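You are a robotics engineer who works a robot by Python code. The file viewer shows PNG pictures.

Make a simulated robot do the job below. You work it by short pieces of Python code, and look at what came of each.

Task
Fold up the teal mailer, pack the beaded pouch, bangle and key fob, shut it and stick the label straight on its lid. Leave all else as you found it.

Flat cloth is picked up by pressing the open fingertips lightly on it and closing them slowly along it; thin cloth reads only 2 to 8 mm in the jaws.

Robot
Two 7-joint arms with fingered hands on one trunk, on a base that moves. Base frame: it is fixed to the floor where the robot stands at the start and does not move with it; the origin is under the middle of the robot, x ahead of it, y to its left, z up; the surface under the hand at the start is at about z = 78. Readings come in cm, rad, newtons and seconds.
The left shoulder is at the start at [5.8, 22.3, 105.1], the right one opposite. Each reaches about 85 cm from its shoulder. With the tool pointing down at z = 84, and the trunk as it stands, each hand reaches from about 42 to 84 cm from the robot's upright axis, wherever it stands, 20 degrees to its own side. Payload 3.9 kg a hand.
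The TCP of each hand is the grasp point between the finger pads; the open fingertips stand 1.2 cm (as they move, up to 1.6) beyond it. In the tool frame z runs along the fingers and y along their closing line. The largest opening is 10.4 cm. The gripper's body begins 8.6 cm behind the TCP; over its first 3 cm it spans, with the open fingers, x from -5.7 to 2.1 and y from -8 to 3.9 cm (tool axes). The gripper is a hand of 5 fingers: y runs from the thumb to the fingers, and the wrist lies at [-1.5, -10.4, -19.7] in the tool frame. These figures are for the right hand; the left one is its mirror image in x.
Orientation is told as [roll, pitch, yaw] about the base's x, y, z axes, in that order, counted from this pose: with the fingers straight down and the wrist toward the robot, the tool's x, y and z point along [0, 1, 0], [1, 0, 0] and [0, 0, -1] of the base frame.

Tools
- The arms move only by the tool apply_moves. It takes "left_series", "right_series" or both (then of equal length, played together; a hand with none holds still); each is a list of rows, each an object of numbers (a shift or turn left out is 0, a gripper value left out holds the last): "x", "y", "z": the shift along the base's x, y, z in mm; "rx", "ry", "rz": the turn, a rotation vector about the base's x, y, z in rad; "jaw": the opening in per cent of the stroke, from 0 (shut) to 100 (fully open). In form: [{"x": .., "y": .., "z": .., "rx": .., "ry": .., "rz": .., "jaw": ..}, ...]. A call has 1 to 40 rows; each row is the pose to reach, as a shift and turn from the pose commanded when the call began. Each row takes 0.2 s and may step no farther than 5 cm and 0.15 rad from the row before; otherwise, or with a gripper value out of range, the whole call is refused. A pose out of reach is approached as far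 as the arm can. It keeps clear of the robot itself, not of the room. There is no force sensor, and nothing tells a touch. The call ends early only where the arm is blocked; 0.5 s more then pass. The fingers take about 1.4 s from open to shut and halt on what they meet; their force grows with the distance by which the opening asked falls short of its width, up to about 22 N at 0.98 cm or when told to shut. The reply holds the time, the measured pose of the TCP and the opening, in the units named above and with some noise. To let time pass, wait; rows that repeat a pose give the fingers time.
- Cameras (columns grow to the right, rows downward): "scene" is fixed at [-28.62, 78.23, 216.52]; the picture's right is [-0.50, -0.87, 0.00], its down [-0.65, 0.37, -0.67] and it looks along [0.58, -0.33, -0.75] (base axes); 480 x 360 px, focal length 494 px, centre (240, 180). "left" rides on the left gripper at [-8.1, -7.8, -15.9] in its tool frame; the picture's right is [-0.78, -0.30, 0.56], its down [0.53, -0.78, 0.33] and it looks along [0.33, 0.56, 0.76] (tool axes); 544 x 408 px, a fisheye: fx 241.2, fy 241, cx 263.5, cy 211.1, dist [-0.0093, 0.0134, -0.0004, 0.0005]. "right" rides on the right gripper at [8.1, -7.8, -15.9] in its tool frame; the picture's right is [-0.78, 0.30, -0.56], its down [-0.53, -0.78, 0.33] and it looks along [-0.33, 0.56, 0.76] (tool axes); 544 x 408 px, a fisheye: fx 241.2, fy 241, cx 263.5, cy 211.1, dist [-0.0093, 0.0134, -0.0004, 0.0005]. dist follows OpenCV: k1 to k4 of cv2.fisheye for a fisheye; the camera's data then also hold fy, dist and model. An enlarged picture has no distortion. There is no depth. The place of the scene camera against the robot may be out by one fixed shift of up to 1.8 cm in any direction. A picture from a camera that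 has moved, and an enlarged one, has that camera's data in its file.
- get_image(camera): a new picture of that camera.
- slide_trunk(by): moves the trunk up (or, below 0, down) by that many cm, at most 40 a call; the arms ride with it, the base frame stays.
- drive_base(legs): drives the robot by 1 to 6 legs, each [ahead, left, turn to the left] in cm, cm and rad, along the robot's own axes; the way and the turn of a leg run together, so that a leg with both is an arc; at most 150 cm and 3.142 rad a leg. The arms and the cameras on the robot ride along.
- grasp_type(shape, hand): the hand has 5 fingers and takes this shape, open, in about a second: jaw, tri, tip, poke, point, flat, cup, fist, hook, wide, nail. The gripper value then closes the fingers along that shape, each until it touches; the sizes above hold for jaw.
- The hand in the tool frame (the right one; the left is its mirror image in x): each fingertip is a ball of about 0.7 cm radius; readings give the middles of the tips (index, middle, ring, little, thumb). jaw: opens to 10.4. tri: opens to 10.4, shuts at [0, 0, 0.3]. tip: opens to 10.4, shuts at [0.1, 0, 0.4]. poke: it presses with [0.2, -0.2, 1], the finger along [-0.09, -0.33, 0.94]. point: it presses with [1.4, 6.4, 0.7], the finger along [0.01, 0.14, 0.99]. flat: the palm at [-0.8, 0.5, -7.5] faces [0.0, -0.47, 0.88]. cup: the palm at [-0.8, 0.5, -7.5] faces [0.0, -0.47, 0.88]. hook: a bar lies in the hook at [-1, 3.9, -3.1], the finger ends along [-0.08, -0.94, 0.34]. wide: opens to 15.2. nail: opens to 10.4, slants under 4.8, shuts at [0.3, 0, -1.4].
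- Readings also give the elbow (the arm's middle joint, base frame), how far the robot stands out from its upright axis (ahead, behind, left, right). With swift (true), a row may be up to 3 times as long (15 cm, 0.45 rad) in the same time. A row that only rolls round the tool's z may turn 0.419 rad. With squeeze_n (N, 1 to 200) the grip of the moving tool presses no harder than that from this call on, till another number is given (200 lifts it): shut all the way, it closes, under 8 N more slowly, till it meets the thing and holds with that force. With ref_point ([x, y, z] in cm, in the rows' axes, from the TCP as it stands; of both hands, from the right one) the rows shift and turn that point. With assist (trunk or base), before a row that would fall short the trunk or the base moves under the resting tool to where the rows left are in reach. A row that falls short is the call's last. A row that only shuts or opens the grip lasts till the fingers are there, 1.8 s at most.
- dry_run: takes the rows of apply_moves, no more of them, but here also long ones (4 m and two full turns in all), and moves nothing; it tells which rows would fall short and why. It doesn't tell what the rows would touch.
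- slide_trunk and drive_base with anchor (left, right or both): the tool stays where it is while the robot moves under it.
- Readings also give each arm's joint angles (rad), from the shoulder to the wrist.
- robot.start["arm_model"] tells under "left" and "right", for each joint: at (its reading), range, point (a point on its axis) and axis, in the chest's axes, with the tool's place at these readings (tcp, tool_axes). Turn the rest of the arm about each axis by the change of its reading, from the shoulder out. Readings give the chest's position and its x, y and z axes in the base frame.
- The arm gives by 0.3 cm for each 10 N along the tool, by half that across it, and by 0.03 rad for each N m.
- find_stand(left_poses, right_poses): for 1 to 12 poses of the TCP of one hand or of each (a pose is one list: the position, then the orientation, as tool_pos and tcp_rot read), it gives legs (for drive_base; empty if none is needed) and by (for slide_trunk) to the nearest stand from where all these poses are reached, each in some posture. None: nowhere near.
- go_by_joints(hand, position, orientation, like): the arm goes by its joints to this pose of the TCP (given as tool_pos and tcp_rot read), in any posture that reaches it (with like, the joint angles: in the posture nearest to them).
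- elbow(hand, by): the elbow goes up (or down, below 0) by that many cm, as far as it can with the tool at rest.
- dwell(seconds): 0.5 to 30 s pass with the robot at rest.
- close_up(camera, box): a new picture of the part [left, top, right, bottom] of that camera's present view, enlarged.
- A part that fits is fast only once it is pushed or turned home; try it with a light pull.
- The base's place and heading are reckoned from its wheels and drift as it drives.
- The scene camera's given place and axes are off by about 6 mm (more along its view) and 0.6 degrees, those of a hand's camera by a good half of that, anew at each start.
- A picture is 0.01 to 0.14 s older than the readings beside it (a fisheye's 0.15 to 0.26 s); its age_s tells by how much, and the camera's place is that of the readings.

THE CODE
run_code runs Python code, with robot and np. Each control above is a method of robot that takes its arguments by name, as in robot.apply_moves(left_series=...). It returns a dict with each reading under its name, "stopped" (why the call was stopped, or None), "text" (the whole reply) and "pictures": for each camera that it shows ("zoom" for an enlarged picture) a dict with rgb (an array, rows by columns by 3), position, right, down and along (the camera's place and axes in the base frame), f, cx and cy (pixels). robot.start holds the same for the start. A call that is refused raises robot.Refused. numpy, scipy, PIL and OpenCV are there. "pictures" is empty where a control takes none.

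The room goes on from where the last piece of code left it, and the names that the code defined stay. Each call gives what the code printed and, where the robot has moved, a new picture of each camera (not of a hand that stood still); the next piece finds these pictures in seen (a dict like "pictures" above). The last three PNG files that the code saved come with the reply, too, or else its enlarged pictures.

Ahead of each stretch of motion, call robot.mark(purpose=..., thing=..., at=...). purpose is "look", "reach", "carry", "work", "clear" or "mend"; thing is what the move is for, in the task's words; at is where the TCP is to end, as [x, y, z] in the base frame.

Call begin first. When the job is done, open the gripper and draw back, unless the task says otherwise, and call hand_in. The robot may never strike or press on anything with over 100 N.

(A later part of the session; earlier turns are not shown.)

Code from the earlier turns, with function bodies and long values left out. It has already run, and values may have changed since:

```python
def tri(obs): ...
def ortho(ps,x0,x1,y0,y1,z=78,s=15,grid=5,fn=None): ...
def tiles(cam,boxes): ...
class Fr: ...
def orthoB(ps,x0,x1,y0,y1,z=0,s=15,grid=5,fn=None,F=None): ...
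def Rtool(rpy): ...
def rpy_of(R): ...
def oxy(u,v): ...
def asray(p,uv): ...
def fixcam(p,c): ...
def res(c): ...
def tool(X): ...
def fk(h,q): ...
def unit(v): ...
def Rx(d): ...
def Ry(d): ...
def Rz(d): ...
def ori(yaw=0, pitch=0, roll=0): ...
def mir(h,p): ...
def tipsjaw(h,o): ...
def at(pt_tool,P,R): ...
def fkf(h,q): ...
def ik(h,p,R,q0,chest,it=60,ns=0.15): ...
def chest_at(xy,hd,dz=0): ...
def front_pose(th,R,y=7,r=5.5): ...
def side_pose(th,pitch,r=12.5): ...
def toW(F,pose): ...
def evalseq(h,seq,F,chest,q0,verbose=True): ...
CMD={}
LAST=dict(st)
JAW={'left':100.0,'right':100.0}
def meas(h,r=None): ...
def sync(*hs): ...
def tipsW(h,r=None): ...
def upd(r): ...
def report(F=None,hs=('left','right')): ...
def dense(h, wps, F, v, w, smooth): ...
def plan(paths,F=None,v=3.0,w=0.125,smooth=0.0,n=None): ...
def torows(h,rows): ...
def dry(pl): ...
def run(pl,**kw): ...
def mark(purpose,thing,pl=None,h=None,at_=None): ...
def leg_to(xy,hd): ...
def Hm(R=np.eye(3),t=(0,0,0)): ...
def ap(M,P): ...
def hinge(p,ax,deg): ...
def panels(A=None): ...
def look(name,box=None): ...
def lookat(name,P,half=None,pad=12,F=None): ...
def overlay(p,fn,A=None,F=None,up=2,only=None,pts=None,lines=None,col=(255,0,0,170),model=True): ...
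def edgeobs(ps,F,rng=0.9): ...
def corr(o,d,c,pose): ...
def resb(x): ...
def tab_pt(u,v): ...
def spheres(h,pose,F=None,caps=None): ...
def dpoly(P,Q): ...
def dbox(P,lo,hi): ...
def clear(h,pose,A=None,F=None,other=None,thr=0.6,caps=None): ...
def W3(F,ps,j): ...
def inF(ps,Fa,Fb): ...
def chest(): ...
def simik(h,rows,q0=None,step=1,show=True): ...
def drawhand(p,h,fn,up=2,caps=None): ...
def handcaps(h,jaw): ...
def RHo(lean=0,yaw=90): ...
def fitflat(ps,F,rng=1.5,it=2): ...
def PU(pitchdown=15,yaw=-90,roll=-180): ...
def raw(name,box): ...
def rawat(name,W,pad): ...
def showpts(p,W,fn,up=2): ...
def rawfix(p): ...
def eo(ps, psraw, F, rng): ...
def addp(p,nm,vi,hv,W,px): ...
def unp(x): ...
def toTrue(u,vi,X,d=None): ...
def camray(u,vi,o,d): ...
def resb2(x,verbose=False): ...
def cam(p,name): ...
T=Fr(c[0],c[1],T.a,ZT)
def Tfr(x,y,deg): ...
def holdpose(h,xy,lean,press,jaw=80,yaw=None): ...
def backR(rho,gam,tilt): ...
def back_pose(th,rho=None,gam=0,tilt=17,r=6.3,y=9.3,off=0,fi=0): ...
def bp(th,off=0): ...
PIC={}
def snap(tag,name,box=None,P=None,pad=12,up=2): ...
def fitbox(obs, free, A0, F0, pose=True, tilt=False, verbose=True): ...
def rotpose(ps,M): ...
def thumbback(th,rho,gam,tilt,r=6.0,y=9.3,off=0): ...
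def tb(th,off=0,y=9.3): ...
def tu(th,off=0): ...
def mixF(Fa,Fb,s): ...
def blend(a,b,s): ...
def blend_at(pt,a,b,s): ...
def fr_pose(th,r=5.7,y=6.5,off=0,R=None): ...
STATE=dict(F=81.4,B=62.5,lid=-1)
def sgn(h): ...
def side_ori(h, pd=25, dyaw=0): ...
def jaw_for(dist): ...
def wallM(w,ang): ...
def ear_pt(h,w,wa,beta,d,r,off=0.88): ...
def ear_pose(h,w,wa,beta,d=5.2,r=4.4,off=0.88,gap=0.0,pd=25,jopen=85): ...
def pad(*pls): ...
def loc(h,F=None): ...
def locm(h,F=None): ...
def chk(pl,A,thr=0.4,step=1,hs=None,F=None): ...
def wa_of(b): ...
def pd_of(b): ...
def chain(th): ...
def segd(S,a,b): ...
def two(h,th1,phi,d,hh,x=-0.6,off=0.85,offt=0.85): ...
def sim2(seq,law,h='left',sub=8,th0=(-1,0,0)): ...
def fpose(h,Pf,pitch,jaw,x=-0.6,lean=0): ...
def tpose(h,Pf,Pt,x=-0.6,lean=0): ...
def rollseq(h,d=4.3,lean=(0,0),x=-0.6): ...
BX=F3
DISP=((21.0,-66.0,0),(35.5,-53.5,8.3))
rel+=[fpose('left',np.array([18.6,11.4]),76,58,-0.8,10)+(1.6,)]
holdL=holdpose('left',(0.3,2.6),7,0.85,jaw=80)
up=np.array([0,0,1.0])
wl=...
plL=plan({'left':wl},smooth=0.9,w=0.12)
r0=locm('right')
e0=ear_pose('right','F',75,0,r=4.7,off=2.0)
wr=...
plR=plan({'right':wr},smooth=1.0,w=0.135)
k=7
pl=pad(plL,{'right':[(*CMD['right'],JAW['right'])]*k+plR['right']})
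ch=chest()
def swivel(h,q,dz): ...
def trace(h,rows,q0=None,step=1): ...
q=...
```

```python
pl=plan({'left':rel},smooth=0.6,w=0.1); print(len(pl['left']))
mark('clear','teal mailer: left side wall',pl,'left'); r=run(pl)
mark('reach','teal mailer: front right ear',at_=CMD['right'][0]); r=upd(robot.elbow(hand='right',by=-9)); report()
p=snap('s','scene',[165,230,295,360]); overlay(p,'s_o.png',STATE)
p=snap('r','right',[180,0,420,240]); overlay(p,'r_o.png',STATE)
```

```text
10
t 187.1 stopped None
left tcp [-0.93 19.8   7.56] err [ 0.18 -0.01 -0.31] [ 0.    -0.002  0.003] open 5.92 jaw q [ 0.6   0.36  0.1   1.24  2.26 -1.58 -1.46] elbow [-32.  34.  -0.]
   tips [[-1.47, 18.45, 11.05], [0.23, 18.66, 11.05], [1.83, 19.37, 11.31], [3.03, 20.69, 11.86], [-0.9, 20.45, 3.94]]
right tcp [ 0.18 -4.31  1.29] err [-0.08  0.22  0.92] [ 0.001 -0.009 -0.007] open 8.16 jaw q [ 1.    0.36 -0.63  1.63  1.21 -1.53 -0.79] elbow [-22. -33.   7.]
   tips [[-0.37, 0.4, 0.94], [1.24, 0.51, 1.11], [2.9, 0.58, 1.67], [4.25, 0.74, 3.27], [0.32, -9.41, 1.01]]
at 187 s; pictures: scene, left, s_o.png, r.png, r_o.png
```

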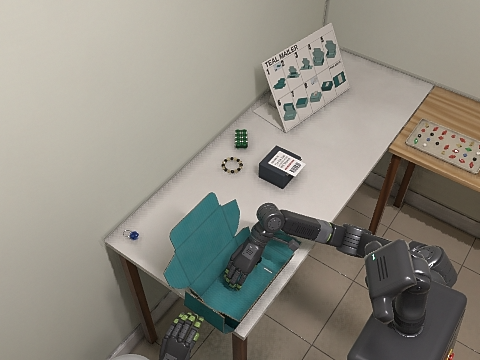

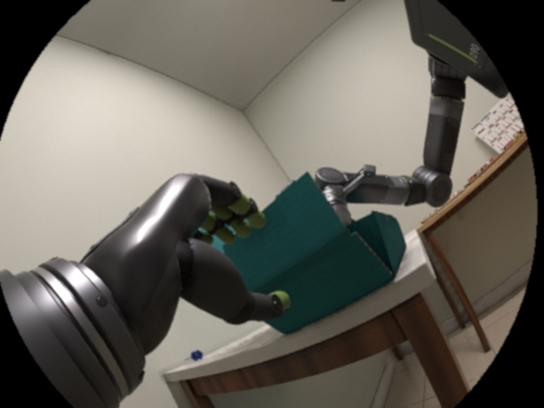

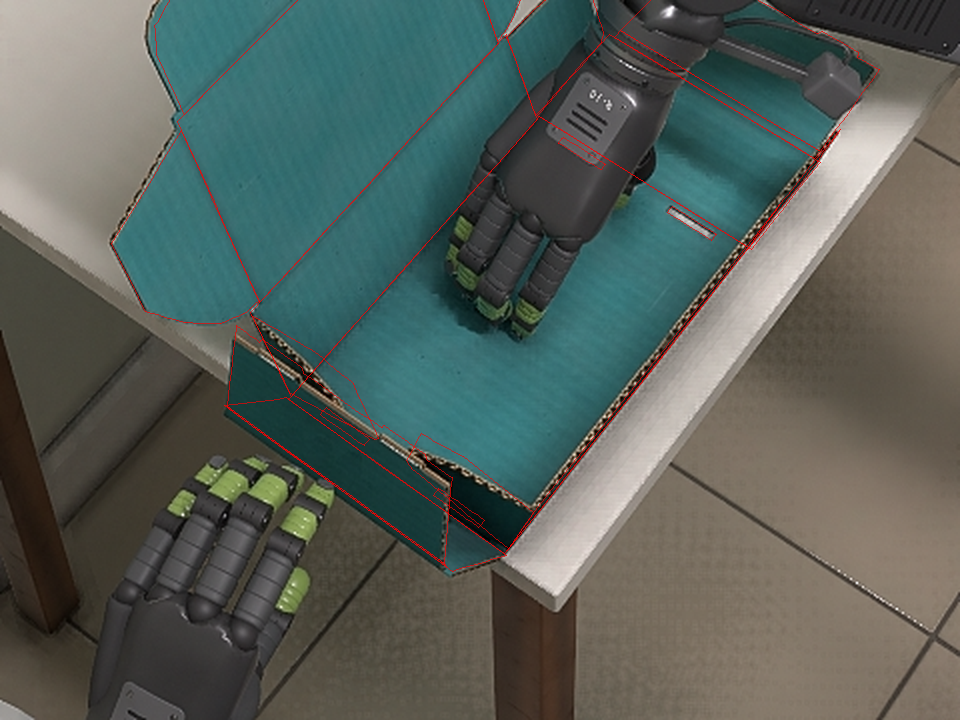

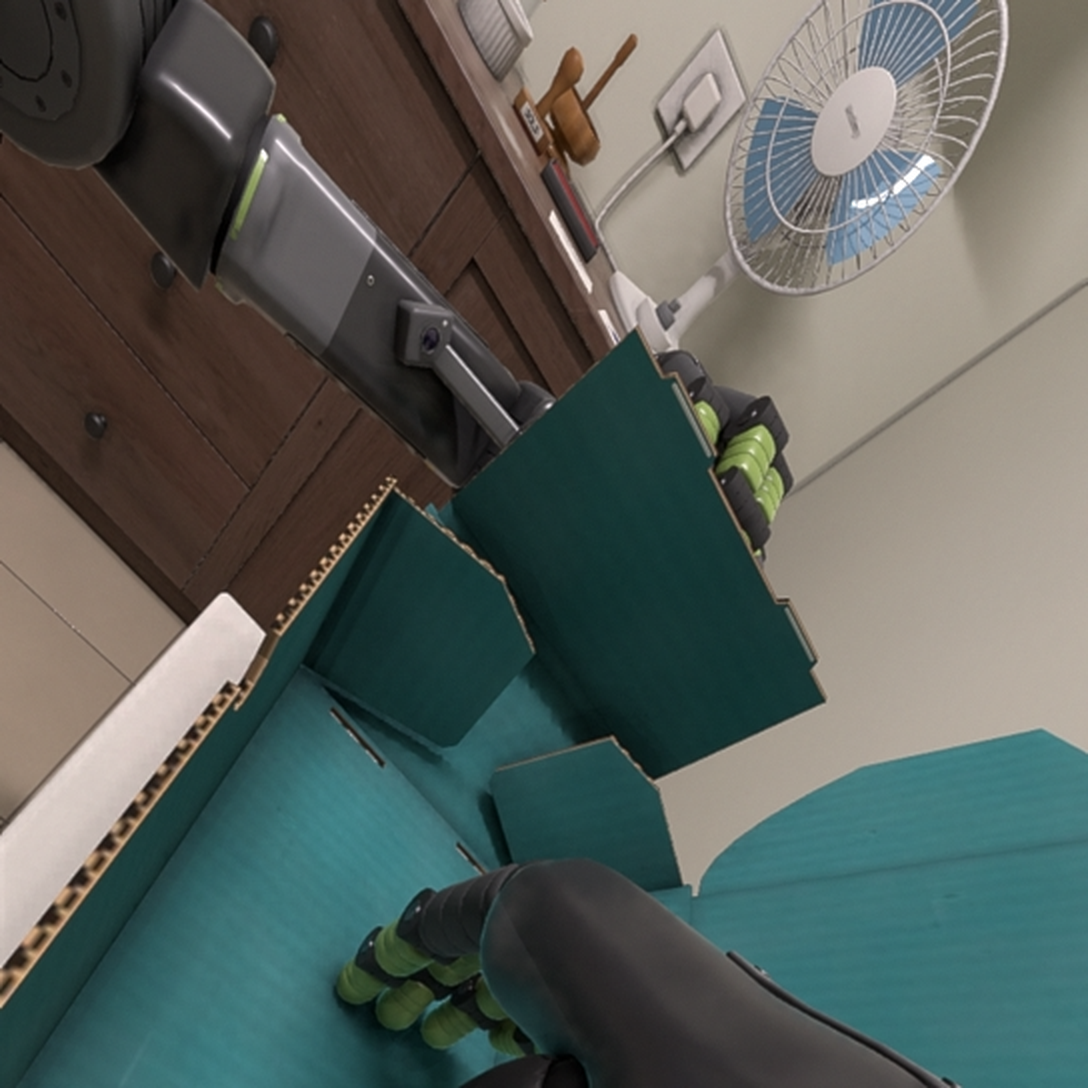

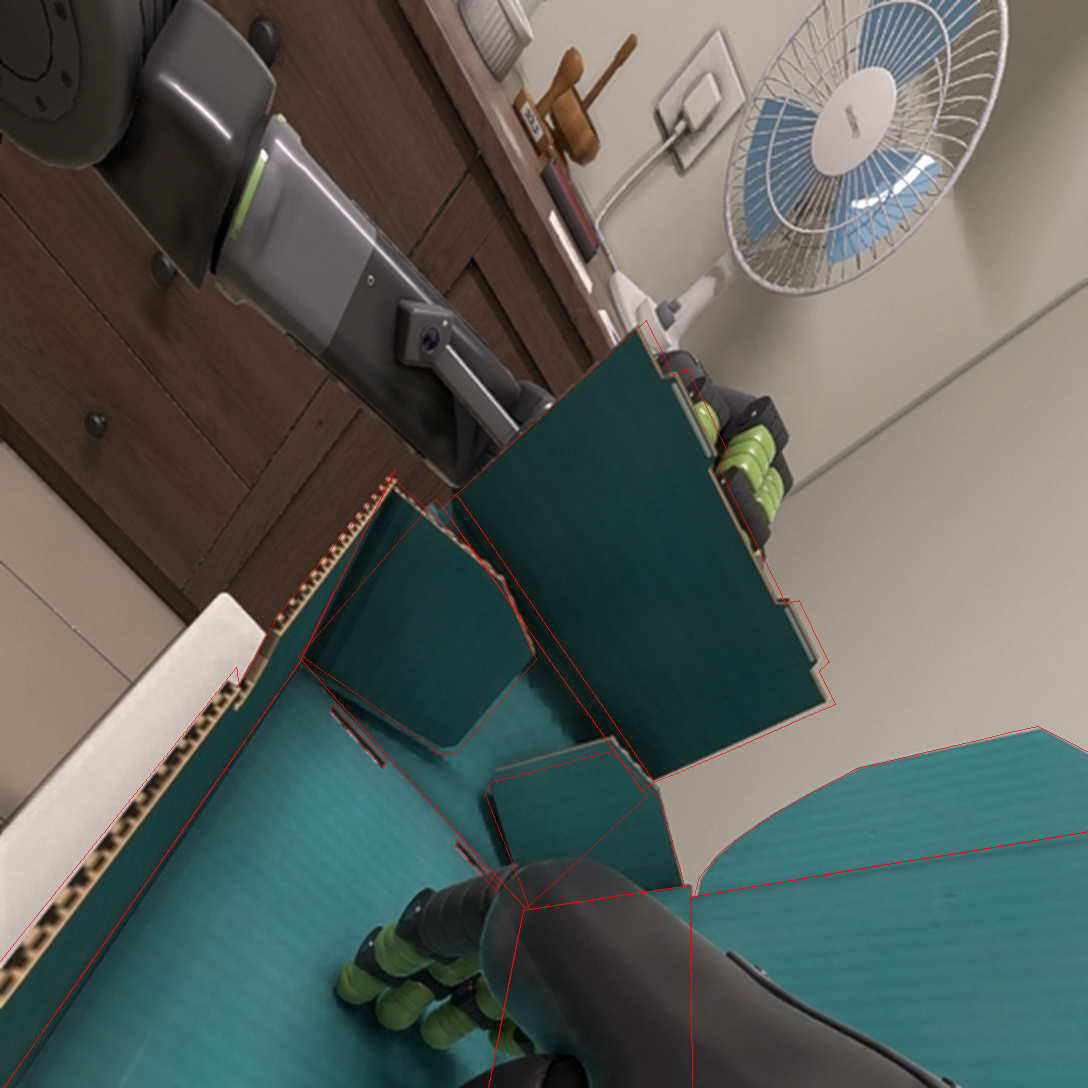

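```python
STATE.update(F=75,eFL=86,B=72,eBL=83,lid=2,oL=53,sL=23.5,iL=23.5)
wl=[fpose('left',np.array([18.8,16.5]),55,66,-0.8,8),fpose('left',np.array([14.0,19.3]),28,74,-0.5,7),fpose('left',np.array([4.0,17.3]),8,80,0,7),(holdL[0]+up*11,holdL[1],80),(holdL[0]+up*2.0,holdL[1],80,2.2),(holdL[0]+up*0.9,holdL[1],80,0.9),(holdL[0],holdL[1],80,0.5)]
plL=plan({'left':wl},smooth=0.9,w=0.12)
r0=locm('right'); e0=ear_pose('right','F',75,0,r=4.8,off=2.0,pd=27)
wr=[(r0[0]+up*1.2,r0[1],80,1.6),(r0[0]+np.array([-0.5,-1.5,8.5]),blend(r0,e0,0.08)[1],80),(np.array([-6,-11,14.5]),blend(r0,e0,0.4)[1],82),(np.array([-15.5,-16.5,12.5]),blend(r0,e0,0.8)[1],85),(e0[0]+np.array([-0.8,0,3.0]),blend(r0,e0,0.97)[1],85,2.0),e0+(1.5,)]
plR=plan({'right':wr},smooth=1.0,w=0.135)
pl=pad(plL,plR); print(len(plL['left']),len(plR['right']))
chk(pl,STATE,thr=0.8); simik('left',pl['left']); simik('right',pl['right'])
mark('reach','teal mailer: front right ear',pl,'right'); r=run(pl); report()
p=snap('s','scene',[165,200,325,360]); overlay(p,'s_o.png',STATE)
p=snap('r','right',[100,40,460,400]); overlay(p,'r_o.png',STATE)
```

```text
22 20
0 right ['table:f0d 0.1', 'base:f0d -0.1']
18 left ['table:td 0.7', 'base:td 0.6']
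19 left ['table:td 0.0', 'base:td -0.2']
19 right ['table:f3d 0.7']
20 left ['table:td -0.5', 'base:td -0.7']
20 right ['table:f3d 0.7']
21 left ['table:td -0.7', 'base:f0d -0.9']
21 right ['table:f3d 0.7']
simik left worst margin,row,joint,err (np.float64(0.43), 0, 6, np.float64(0.0)) end q [ 1.23  0.46 -1.05  1.57  1.44 -1.23 -0.72]
simik right worst margin,row,joint,err (np.float64(0.1), 16, 4, np.float64(0.0)) end q [-0.3   0.87  0.2   2.36  1.45 -0.67  0.67]
t 192.8 stopped None
left tcp [0.45 2.42 1.33] err [ 0.15 -0.18  0.96] [ 0.004 -0.01  -0.001] open 8.26 jaw q [ 1.11  0.36 -0.81  1.57  1.28 -1.41 -0.74] elbow [-21.  33.  10.]
   tips [[-0.11, -2.45, 0.94], [1.63, -2.38, 1.13], [3.19, -2.49, 1.8], [4.49, -2.56, 3.49], [0.58, 7.46, 1.01]]
right tcp [-15.98 -16.89   4.37] err [-0.19 -0.11 -0.07] [-0.006  0.    -0.004] open 8.7 jaw q [-0.1   0.3   0.4   2.37  1.32 -1.3   0.54] elbow [-52. -33.  -3.]
   tips [[-10.92, -16.2, 4.67], [-10.85, -17.02, 3.23], [-10.9, -18.11, 1.86], [-11.13, -20.21, 1.27], [-21.13, -16.58, 4.26]]
at 193 s; pictures: scene, right, left, s_o.png, r.png, r_o.png
```

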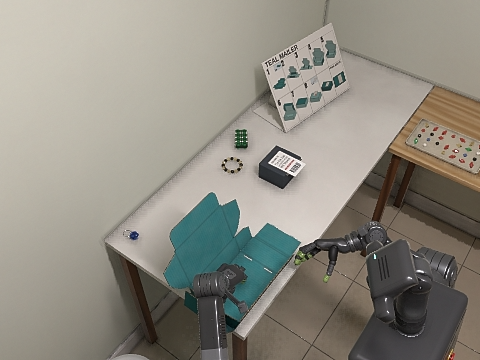

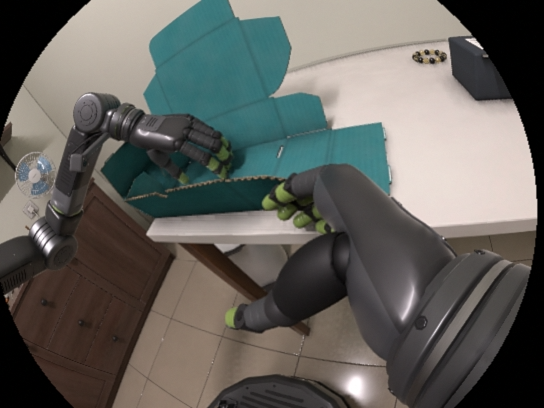

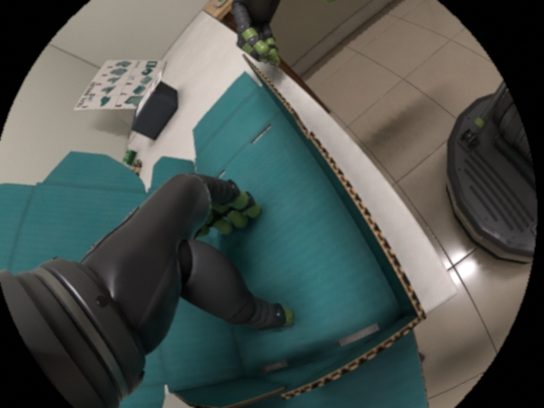

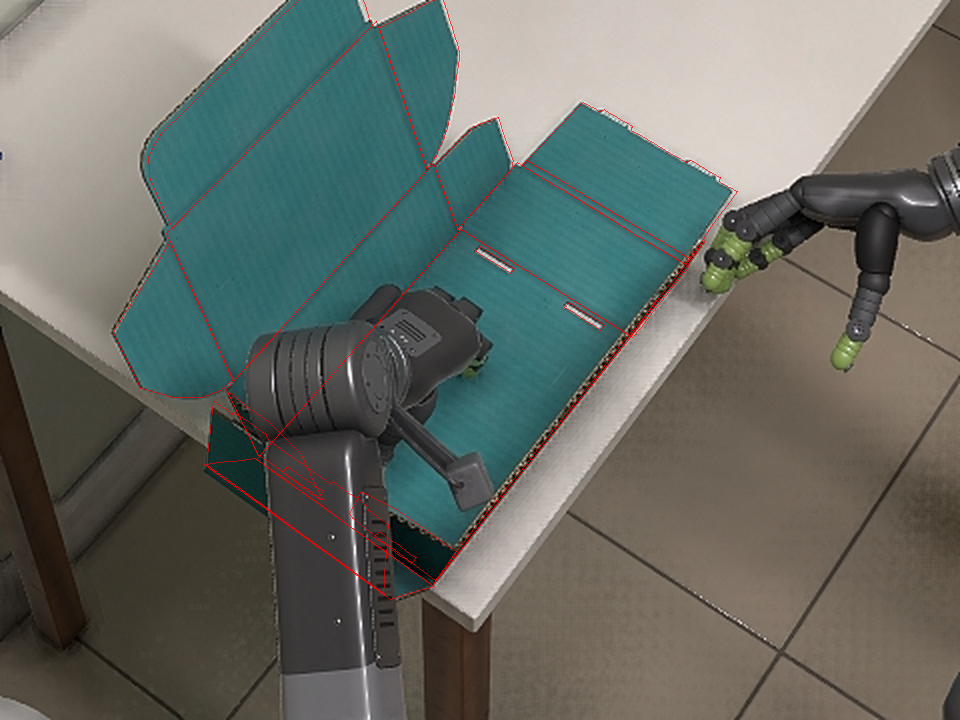

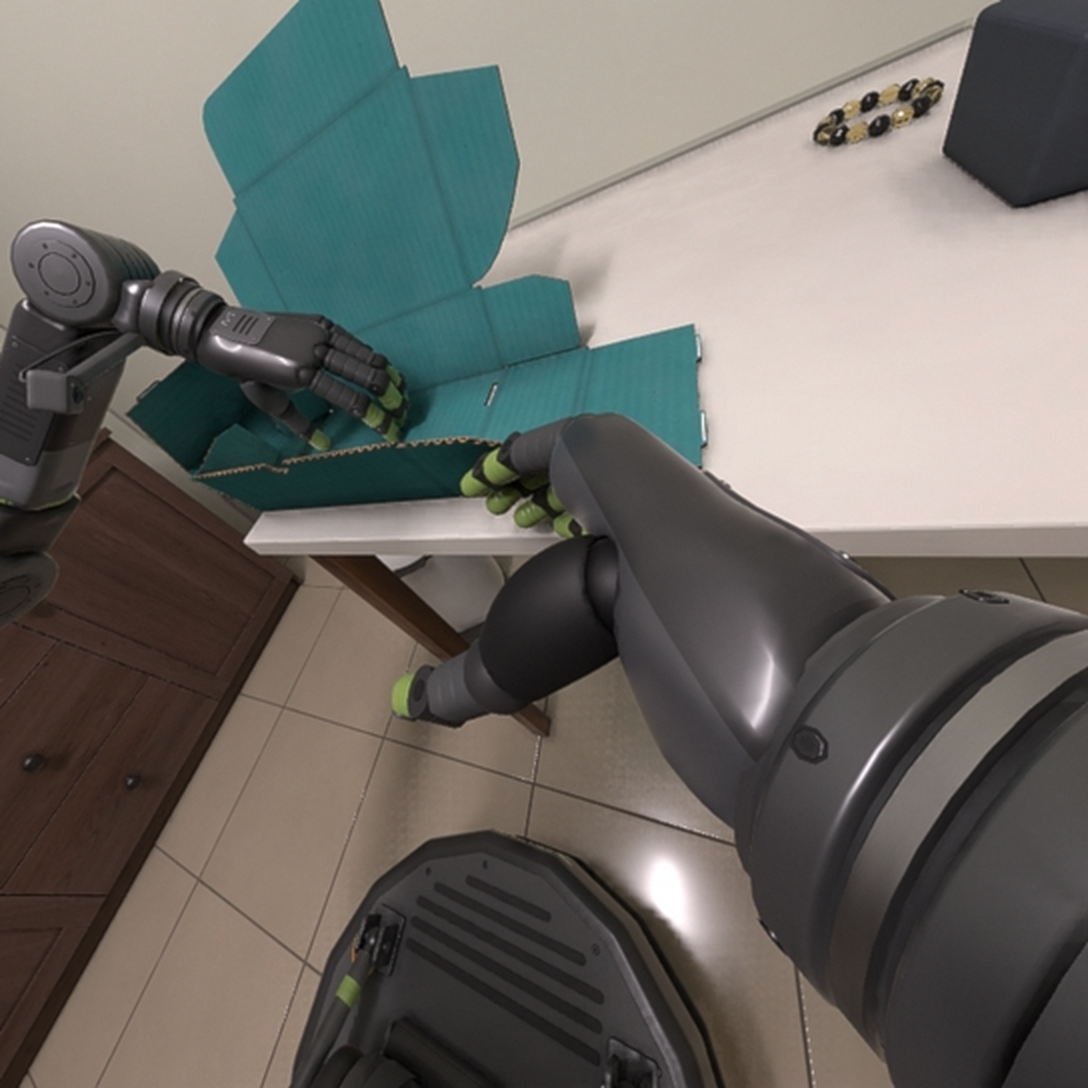

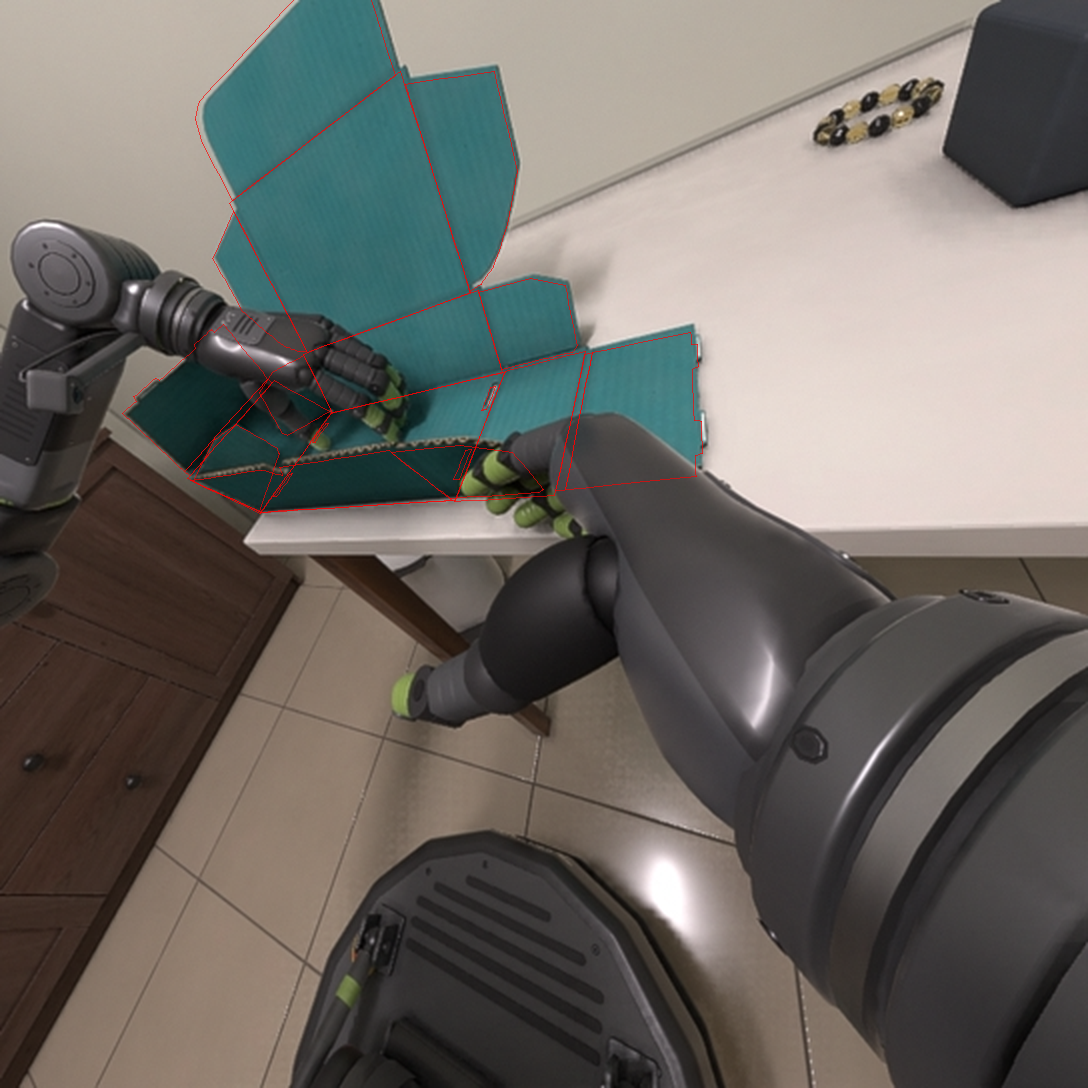

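```python
waF=lambda b: float(np.interp(b,[0,30,60,110,143],[81,86,88,86,84]))
wps=[ear_pose('right','F',waF(b),b,r=4.5,pd=26)+(1.3 if b<=100 else 0.9,) for b in list(range(0,131,10))+[137,143]]
pl=plan({'right':wps},smooth=0.3); print(len(pl['right']))
chk({'right':pl['right'][-1:]},{**STATE,'F':90,'eFR':152},thr=0.5)
mark('work','teal mailer: fold front right ear in',pl,'right')
r=run(pl); report()
A={**STATE,'F':90,'eFR':152}
p=snap('l','left',[170,20,390,240]); overlay(p,'l_o.png',A)
p=look('right',[150,120,370,340]); PIC['r']=p; overlay(p,'r_o.png',A)
```

```text
15
0 right ['F:td 0.5', 'eFR:f0d 0.2']
t 196.4 stopped None
left tcp [0.47 2.36 1.34] err [ 0.17 -0.24  0.97] [ 0.007 -0.01  -0.001] open 8.48 jaw q [ 1.11  0.35 -0.82  1.57  1.28 -1.42 -0.74] elbow [-21.  32.  10.]
   tips [[-0.09, -2.5, 0.93], [1.59, -2.41, 1.17], [3.21, -2.54, 1.79], [4.51, -2.62, 3.49], [0.62, 7.3, 0.98]]
right tcp [-6.65 -8.03  5.32] err [-0.17 -0.05  0.11] [-0.005  0.    -0.007] open 2.47 jaw q [ 0.24  0.23  0.02  2.2   0.98 -1.23  0.73] elbow [-41. -30.  -5.]
   tips [[-5.31, -7.5, 5.67], [-4.86, -8.27, 4.2], [-4.97, -9.14, 2.73], [-4.82, -11.02, 2.01], [-7.82, -7.9, 5.25]]
at 197 s; pictures: scene, right, l.png, l_o.png, r_o.png
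```

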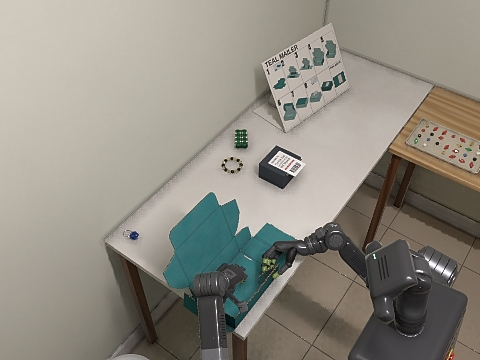

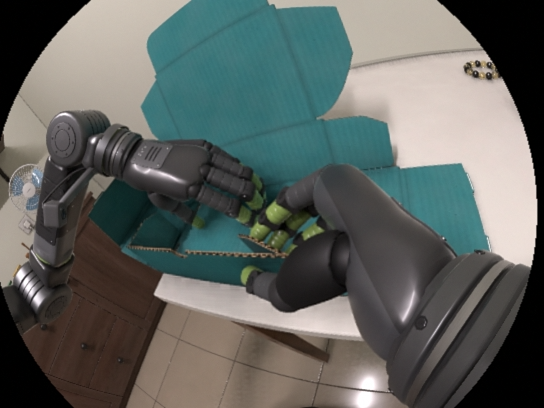

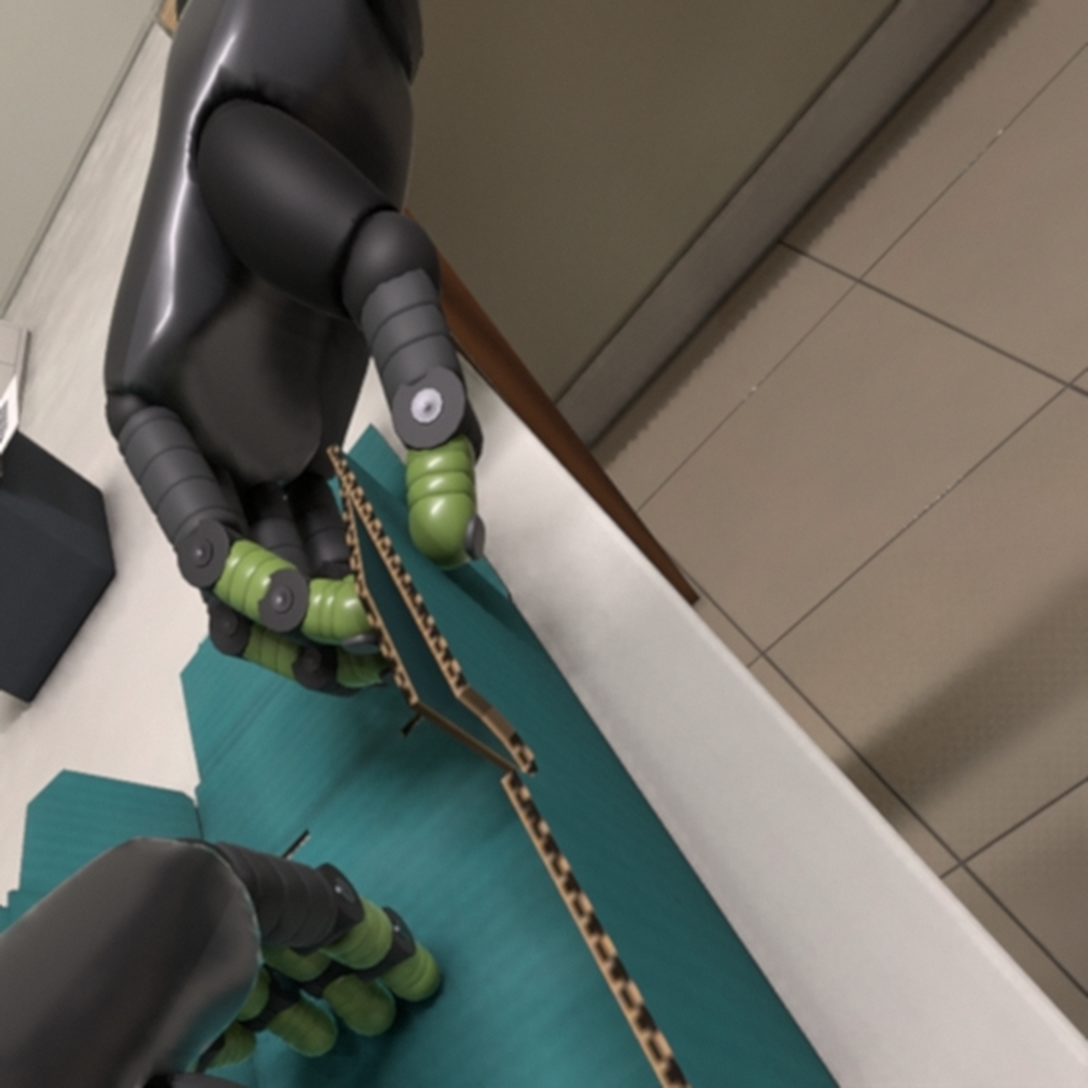

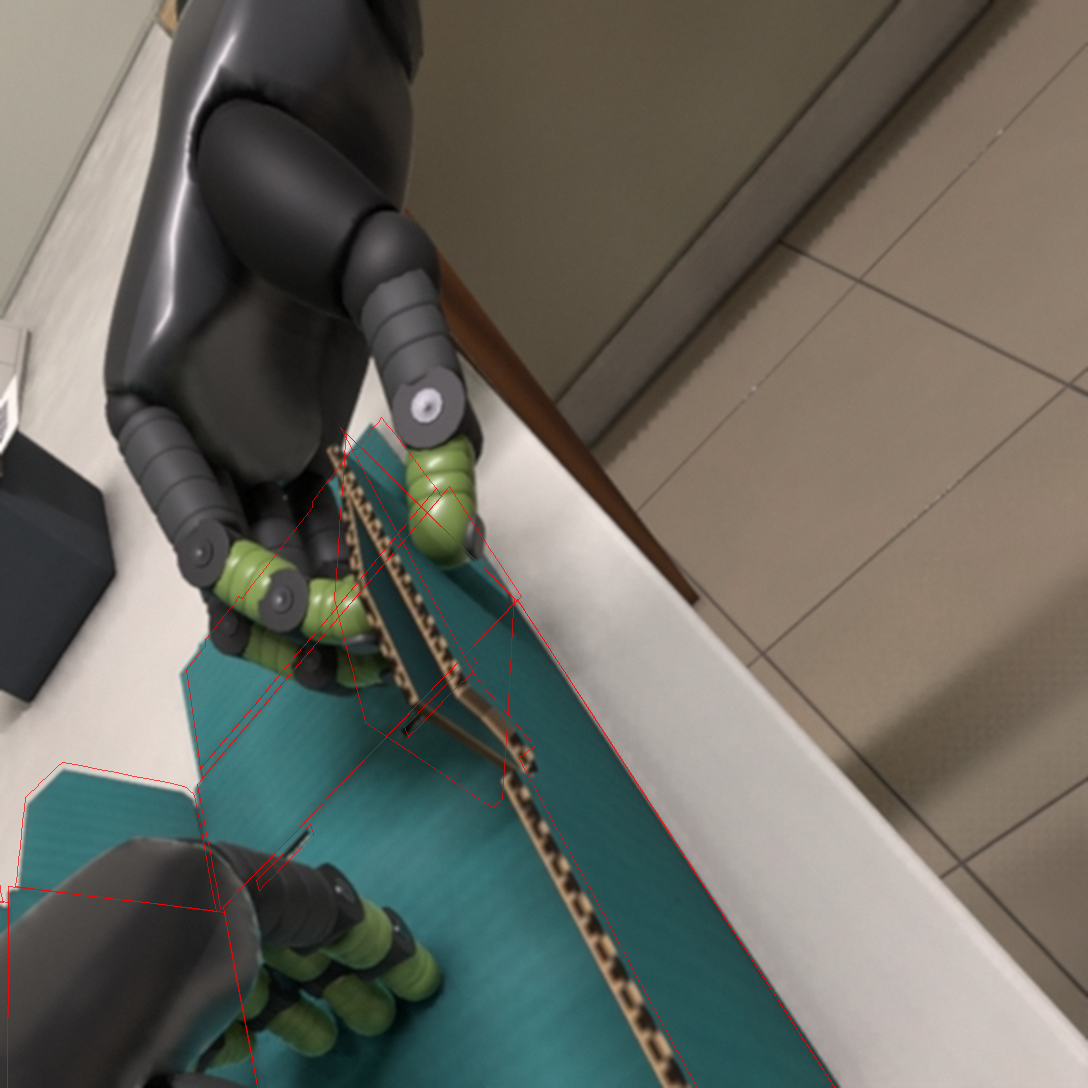

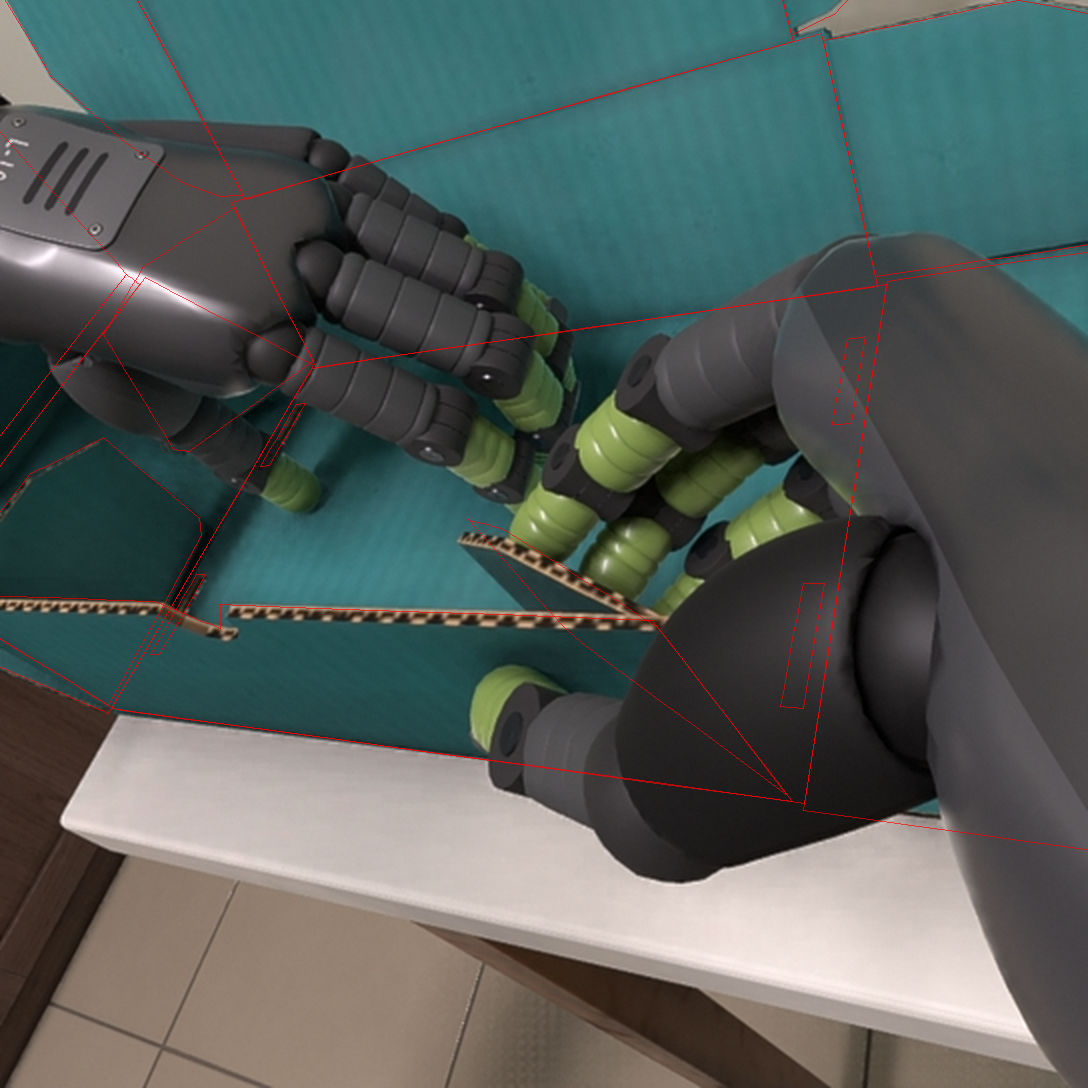

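```python
wps=[ear_pose('right','F',wa,b,r=4.5,pd=26)+(1.5,) for b,wa in ((130,86),(115,86),(100,86),(85,86),(70,85),(60,85))]
pl=plan({'right':wps},smooth=0.3); print(len(pl['right']))
mark('clear','teal mailer: front right ear',pl,'right')
r=run(pl); report()
A={**STATE,'F':82,'eFR':87}
p=snap('l','left',[170,20,390,240]); overlay(p,'l_o.png',A)
p=snap('s','scene',[215,215,315,315]); overlay(p,'s_o.png',A)
```

```text
7
t 199.2 stopped None
left tcp [0.44 2.34 1.22] err [ 0.14 -0.26  0.85] [ 0.005 -0.007 -0.001] open 8.21 jaw q [ 1.11  0.35 -0.82  1.57  1.28 -1.42 -0.74] elbow [-21.  32.  10.]
   tips [[-0.16, -2.41, 0.95], [1.61, -2.53, 1.01], [3.19, -2.57, 1.67], [4.5, -2.64, 3.36], [0.63, 7.46, 0.93]]
right tcp [ -8.65 -15.03   5.34] err [ 0.14 -0.09  0.18] [-0.008 -0.002 -0.006] open 8.51 jaw q [ 0.14  0.35  0.22  2.2   1.22 -1.25  0.63] elbow [-44. -34.  -3.]
   tips [[-3.59, -14.42, 5.73], [-3.76, -15.24, 4.19], [-3.67, -16.26, 2.74], [-3.67, -18.25, 2.27], [-13.61, -14.75, 5.17]]
at 199 s; pictures: scene, right, l_o.png, s.png, s_o.png
```

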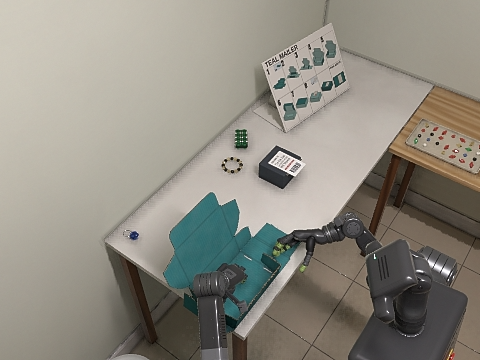

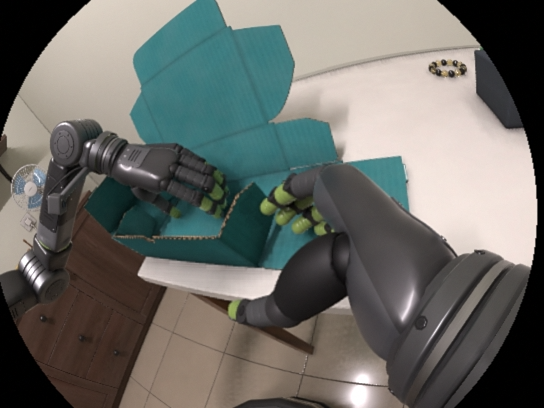

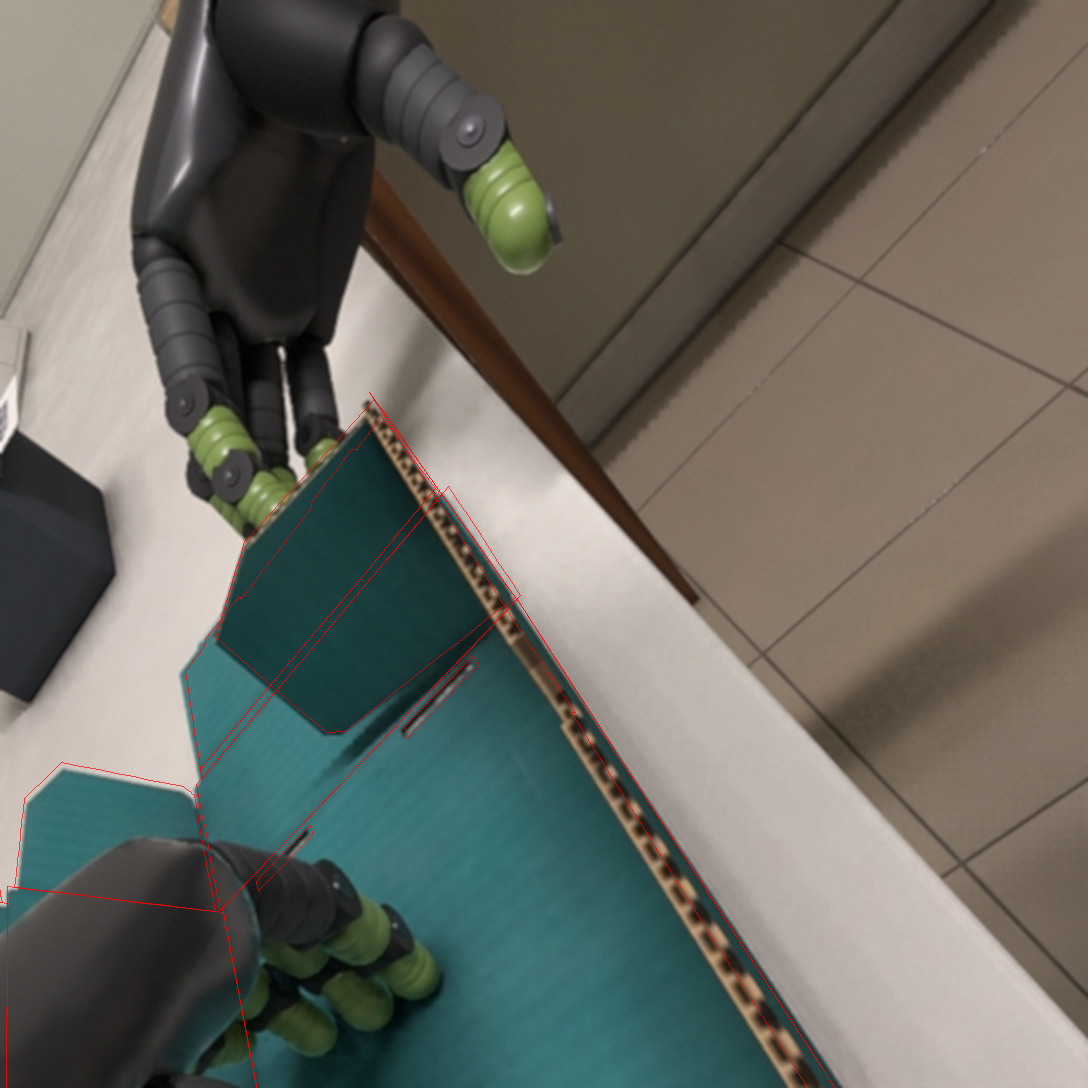

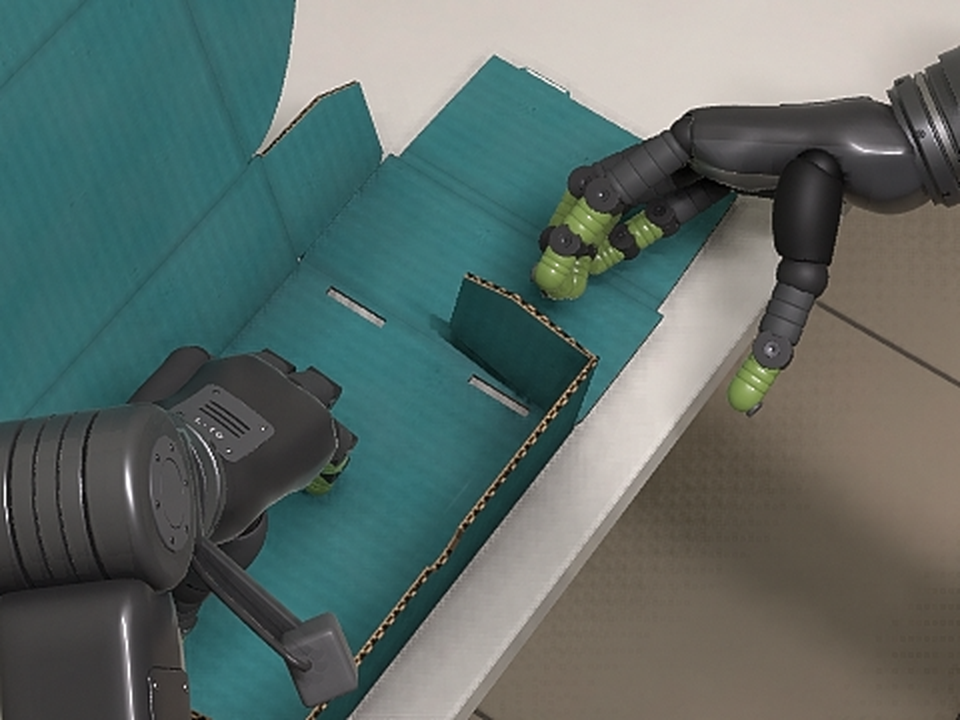

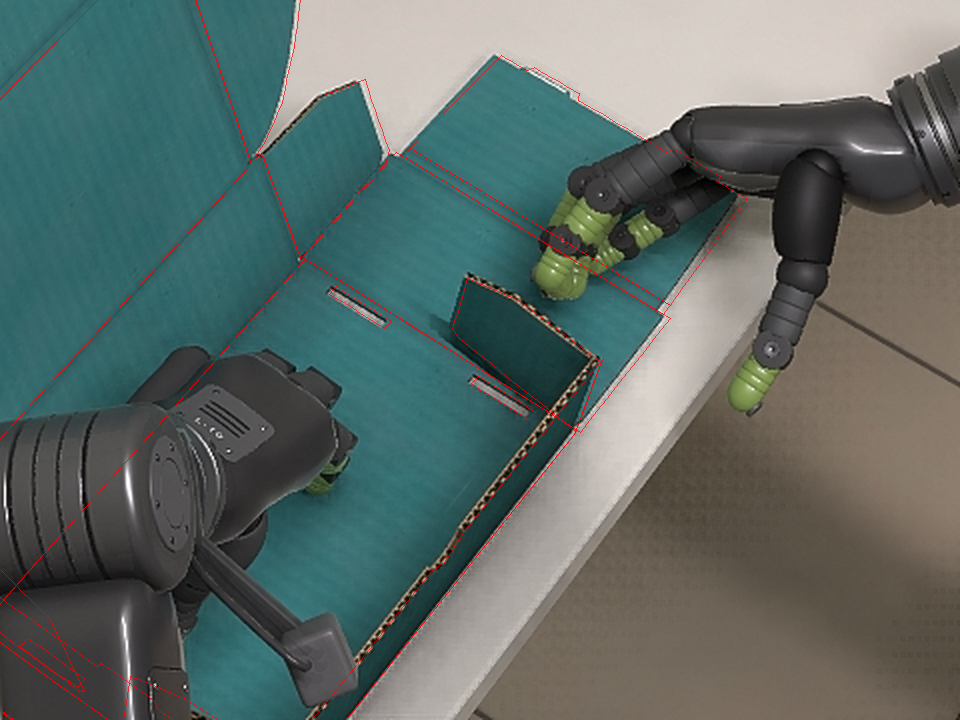

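```python
STATE.update(F=82.5,eFR=87)
obs=[('s','iR',2,494,55),('s','oR',3,661,315),('s','oR',0,577,428),('s','F',6,596,358),('s','eBR',3,358,82),('s','slotR1',1,331,292),('s','slotR-1',1,527,416),
('l','iR',2,181,677),('l','eBR',3,63,770),('l','F',6,368,404),('l','eFR',2,326,734),('l','eFR',3,217,638)]
A,F=fitbox(obs,['F','eFR','B'],STATE,BX,pose=True); BX=F; STATE.update({k:A[k] for k in ('F','eFR','B')})
waB=lambda b: float(np.interp(b,[0,20,40,60],[73,77,81,84]))
pdB=lambda b: float(np.interp(b,[0,100],[28,15]))
rB=lambda b: float(np.interp(b,[0,40],[5.0,4.7]))
for b in (0,20,60,100,145):
    ps=ear_pose('right','B',waB(b),b,r=rB(b),pd=pdB(b)); p,R,j=ps
    print(b,p.round(2),round(j,1),(tipsjaw('right',j*0.104)@R.T+p).round(1)[3:].tolist(), clear('right',W3(BX,ps,j),{**STATE,'B':waB(b),'eBR':b},other=(*meas('left'),80),thr=0.6))
e0=ear_pose('right','B',71,0,r=5.4,off=2.0,pd=28); Rr=e0[1]; print(e0[0])
wps=[(np.array([-4,-19.0,6.0]),Rr,80),(np.array([2,-20.6,6.2]),Rr,80),(np.array([13.5,-20.8,5.6]),Rr,80),(np.array([16.2,-19.8,5.0]),Rr,80),(e0[0],Rr,85,1.6)]
pl=plan({'right':wps},smooth=0.7); chk(pl,STATE,thr=1.0); q=trace('right',pl['right'],step=4)
print(min(min(dbox(T.l(BX.w(spheres('right',x)[1])),*DISP)-spheres('right',x)[2]) for x in pl['right']))
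```

```text
s iR 2 0.04;  s oR 3 0.25;  s oR 0 0.11;  s F 6 0.11;  s eBR 3 0.1;  s slotR1 1 0.29;  s slotR-1 1 0.13;  l iR 2 0.06;  l eBR 3 0.14;  l F 6 0.15;  l eFR 2 0.07;  l eFR 3 0.14;
pose in T [ 10.96 -11.74  -0.01] -0.3 tilt [ 0. -0.] {'F': np.float64(82.7), 'eFR': np.float64(84.7), 'B': np.float64(72.1)}
0 [ 14.98 -16.69   4.73] 85 [[20.0, -20.3, 1.8], [9.8, -16.5, 4.6]] ['eBR:t1 -0.4']
20 [ 12.84 -16.68   5.13] 85 [[17.8, -20.1, 2.0], [7.7, -16.5, 5.0]] ['eBR:td -0.0']
60 [  8.95 -14.87   5.27] 81.6 [[13.8, -18.0, 1.9], [4.0, -14.7, 5.2]] ['eBR:td -0.0']
100 [  6.12 -11.51   5.39] 49.9 [[9.5, -14.1, 1.7], [2.7, -11.3, 5.3]] ['B:f0d 0.4', 'eBR:td -0.0']
145 [ 6.64 -7.81  5.23] 29.8 [[9.0, -10.3, 1.5], [4.3, -7.5, 5.2]] ['B:f0d -0.1', 'eBR:td -0.0', 'dR:palm0 -0.2']
[ 16.327 -16.69    4.656]
9 right ['eBR:td 1.0']
11 right ['table:f3d 1.0', 'eBR:t1 1.0']
12 right ['table:f3d 0.9', 'eBR:t1 0.7']
0 0.0 [ 0.17  0.39  0.2   2.16  1.25 -1.24  0.62] el [-44. -35.  -3.] wr [-18. -34.  13.] 33.0
4 0.0 [ 0.48  0.5   0.1   1.77  1.34 -1.23  0.51] el [-36. -38.   0.] wr [ -9. -39.  14.] 43.0
8 0.0 [ 0.82  0.44 -0.07  1.28  1.35 -1.18  0.31] el [-27. -36.   5.] wr [  2. -39.  14.] 53.0
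12 0.0 [ 0.93  0.36 -0.15  1.12  1.32 -1.1   0.27] el [-24. -33.   6.] wr [  6. -35.  13.] 56.0
3.0322564118016615
at 199 s; pictures: none, as the robot has not moved
```

```python
mark('reach','teal mailer: back right ear',pl,'right'); r=run(pl)
wps=[ear_pose('right','B',waB(b),b,r=rB(b),pd=pdB(b))+(1.25 if b<=100 else 0.9,) for b in list(range(0,131,10))+[138,145]]
pl=plan({'right':wps},smooth=0.3); print(len(pl['right']))
mark('work','teal mailer: fold back right ear in',pl,'right')
r=run(pl); report()
A={**STATE,'B':85,'eBR':154,'lid':4}
p=snap('s','scene',[185,170,335,320]); overlay(p,'s_o.png',A)
p=snap('r','right',[170,150,370,350]); overlay(p,'r_o.png',A)
```

```text
16
t 206.4 stopped None
left tcp [0.57 2.19 1.36] err [ 0.25 -0.33  0.98] [ 0.005 -0.009 -0.001] open 8.21 jaw q [ 1.11  0.35 -0.82  1.57  1.28 -1.42 -0.74] elbow [-21.  33.  10.]
   tips [[-0.12, -2.61, 1.03], [1.68, -2.69, 1.14], [3.26, -2.75, 1.8], [4.56, -2.83, 3.5], [0.72, 7.32, 0.98]]
right tcp [ 6.71 -7.94  5.4 ] err [ 0.07 -0.13  0.16] [-0.009  0.004 -0.009] open 2.43 jaw q [ 0.56  0.22 -0.05  1.63  1.22 -1.04  0.53] elbow [-32. -29.  -2.]
   tips [[8.17, -7.62, 5.88], [8.43, -8.09, 4.3], [8.58, -8.54, 2.55], [8.8, -10.27, 1.51], [6.04, -8.09, 5.46]]
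at 207 s; pictures: scene, right, s_o.png, r.png, r_o.png
```

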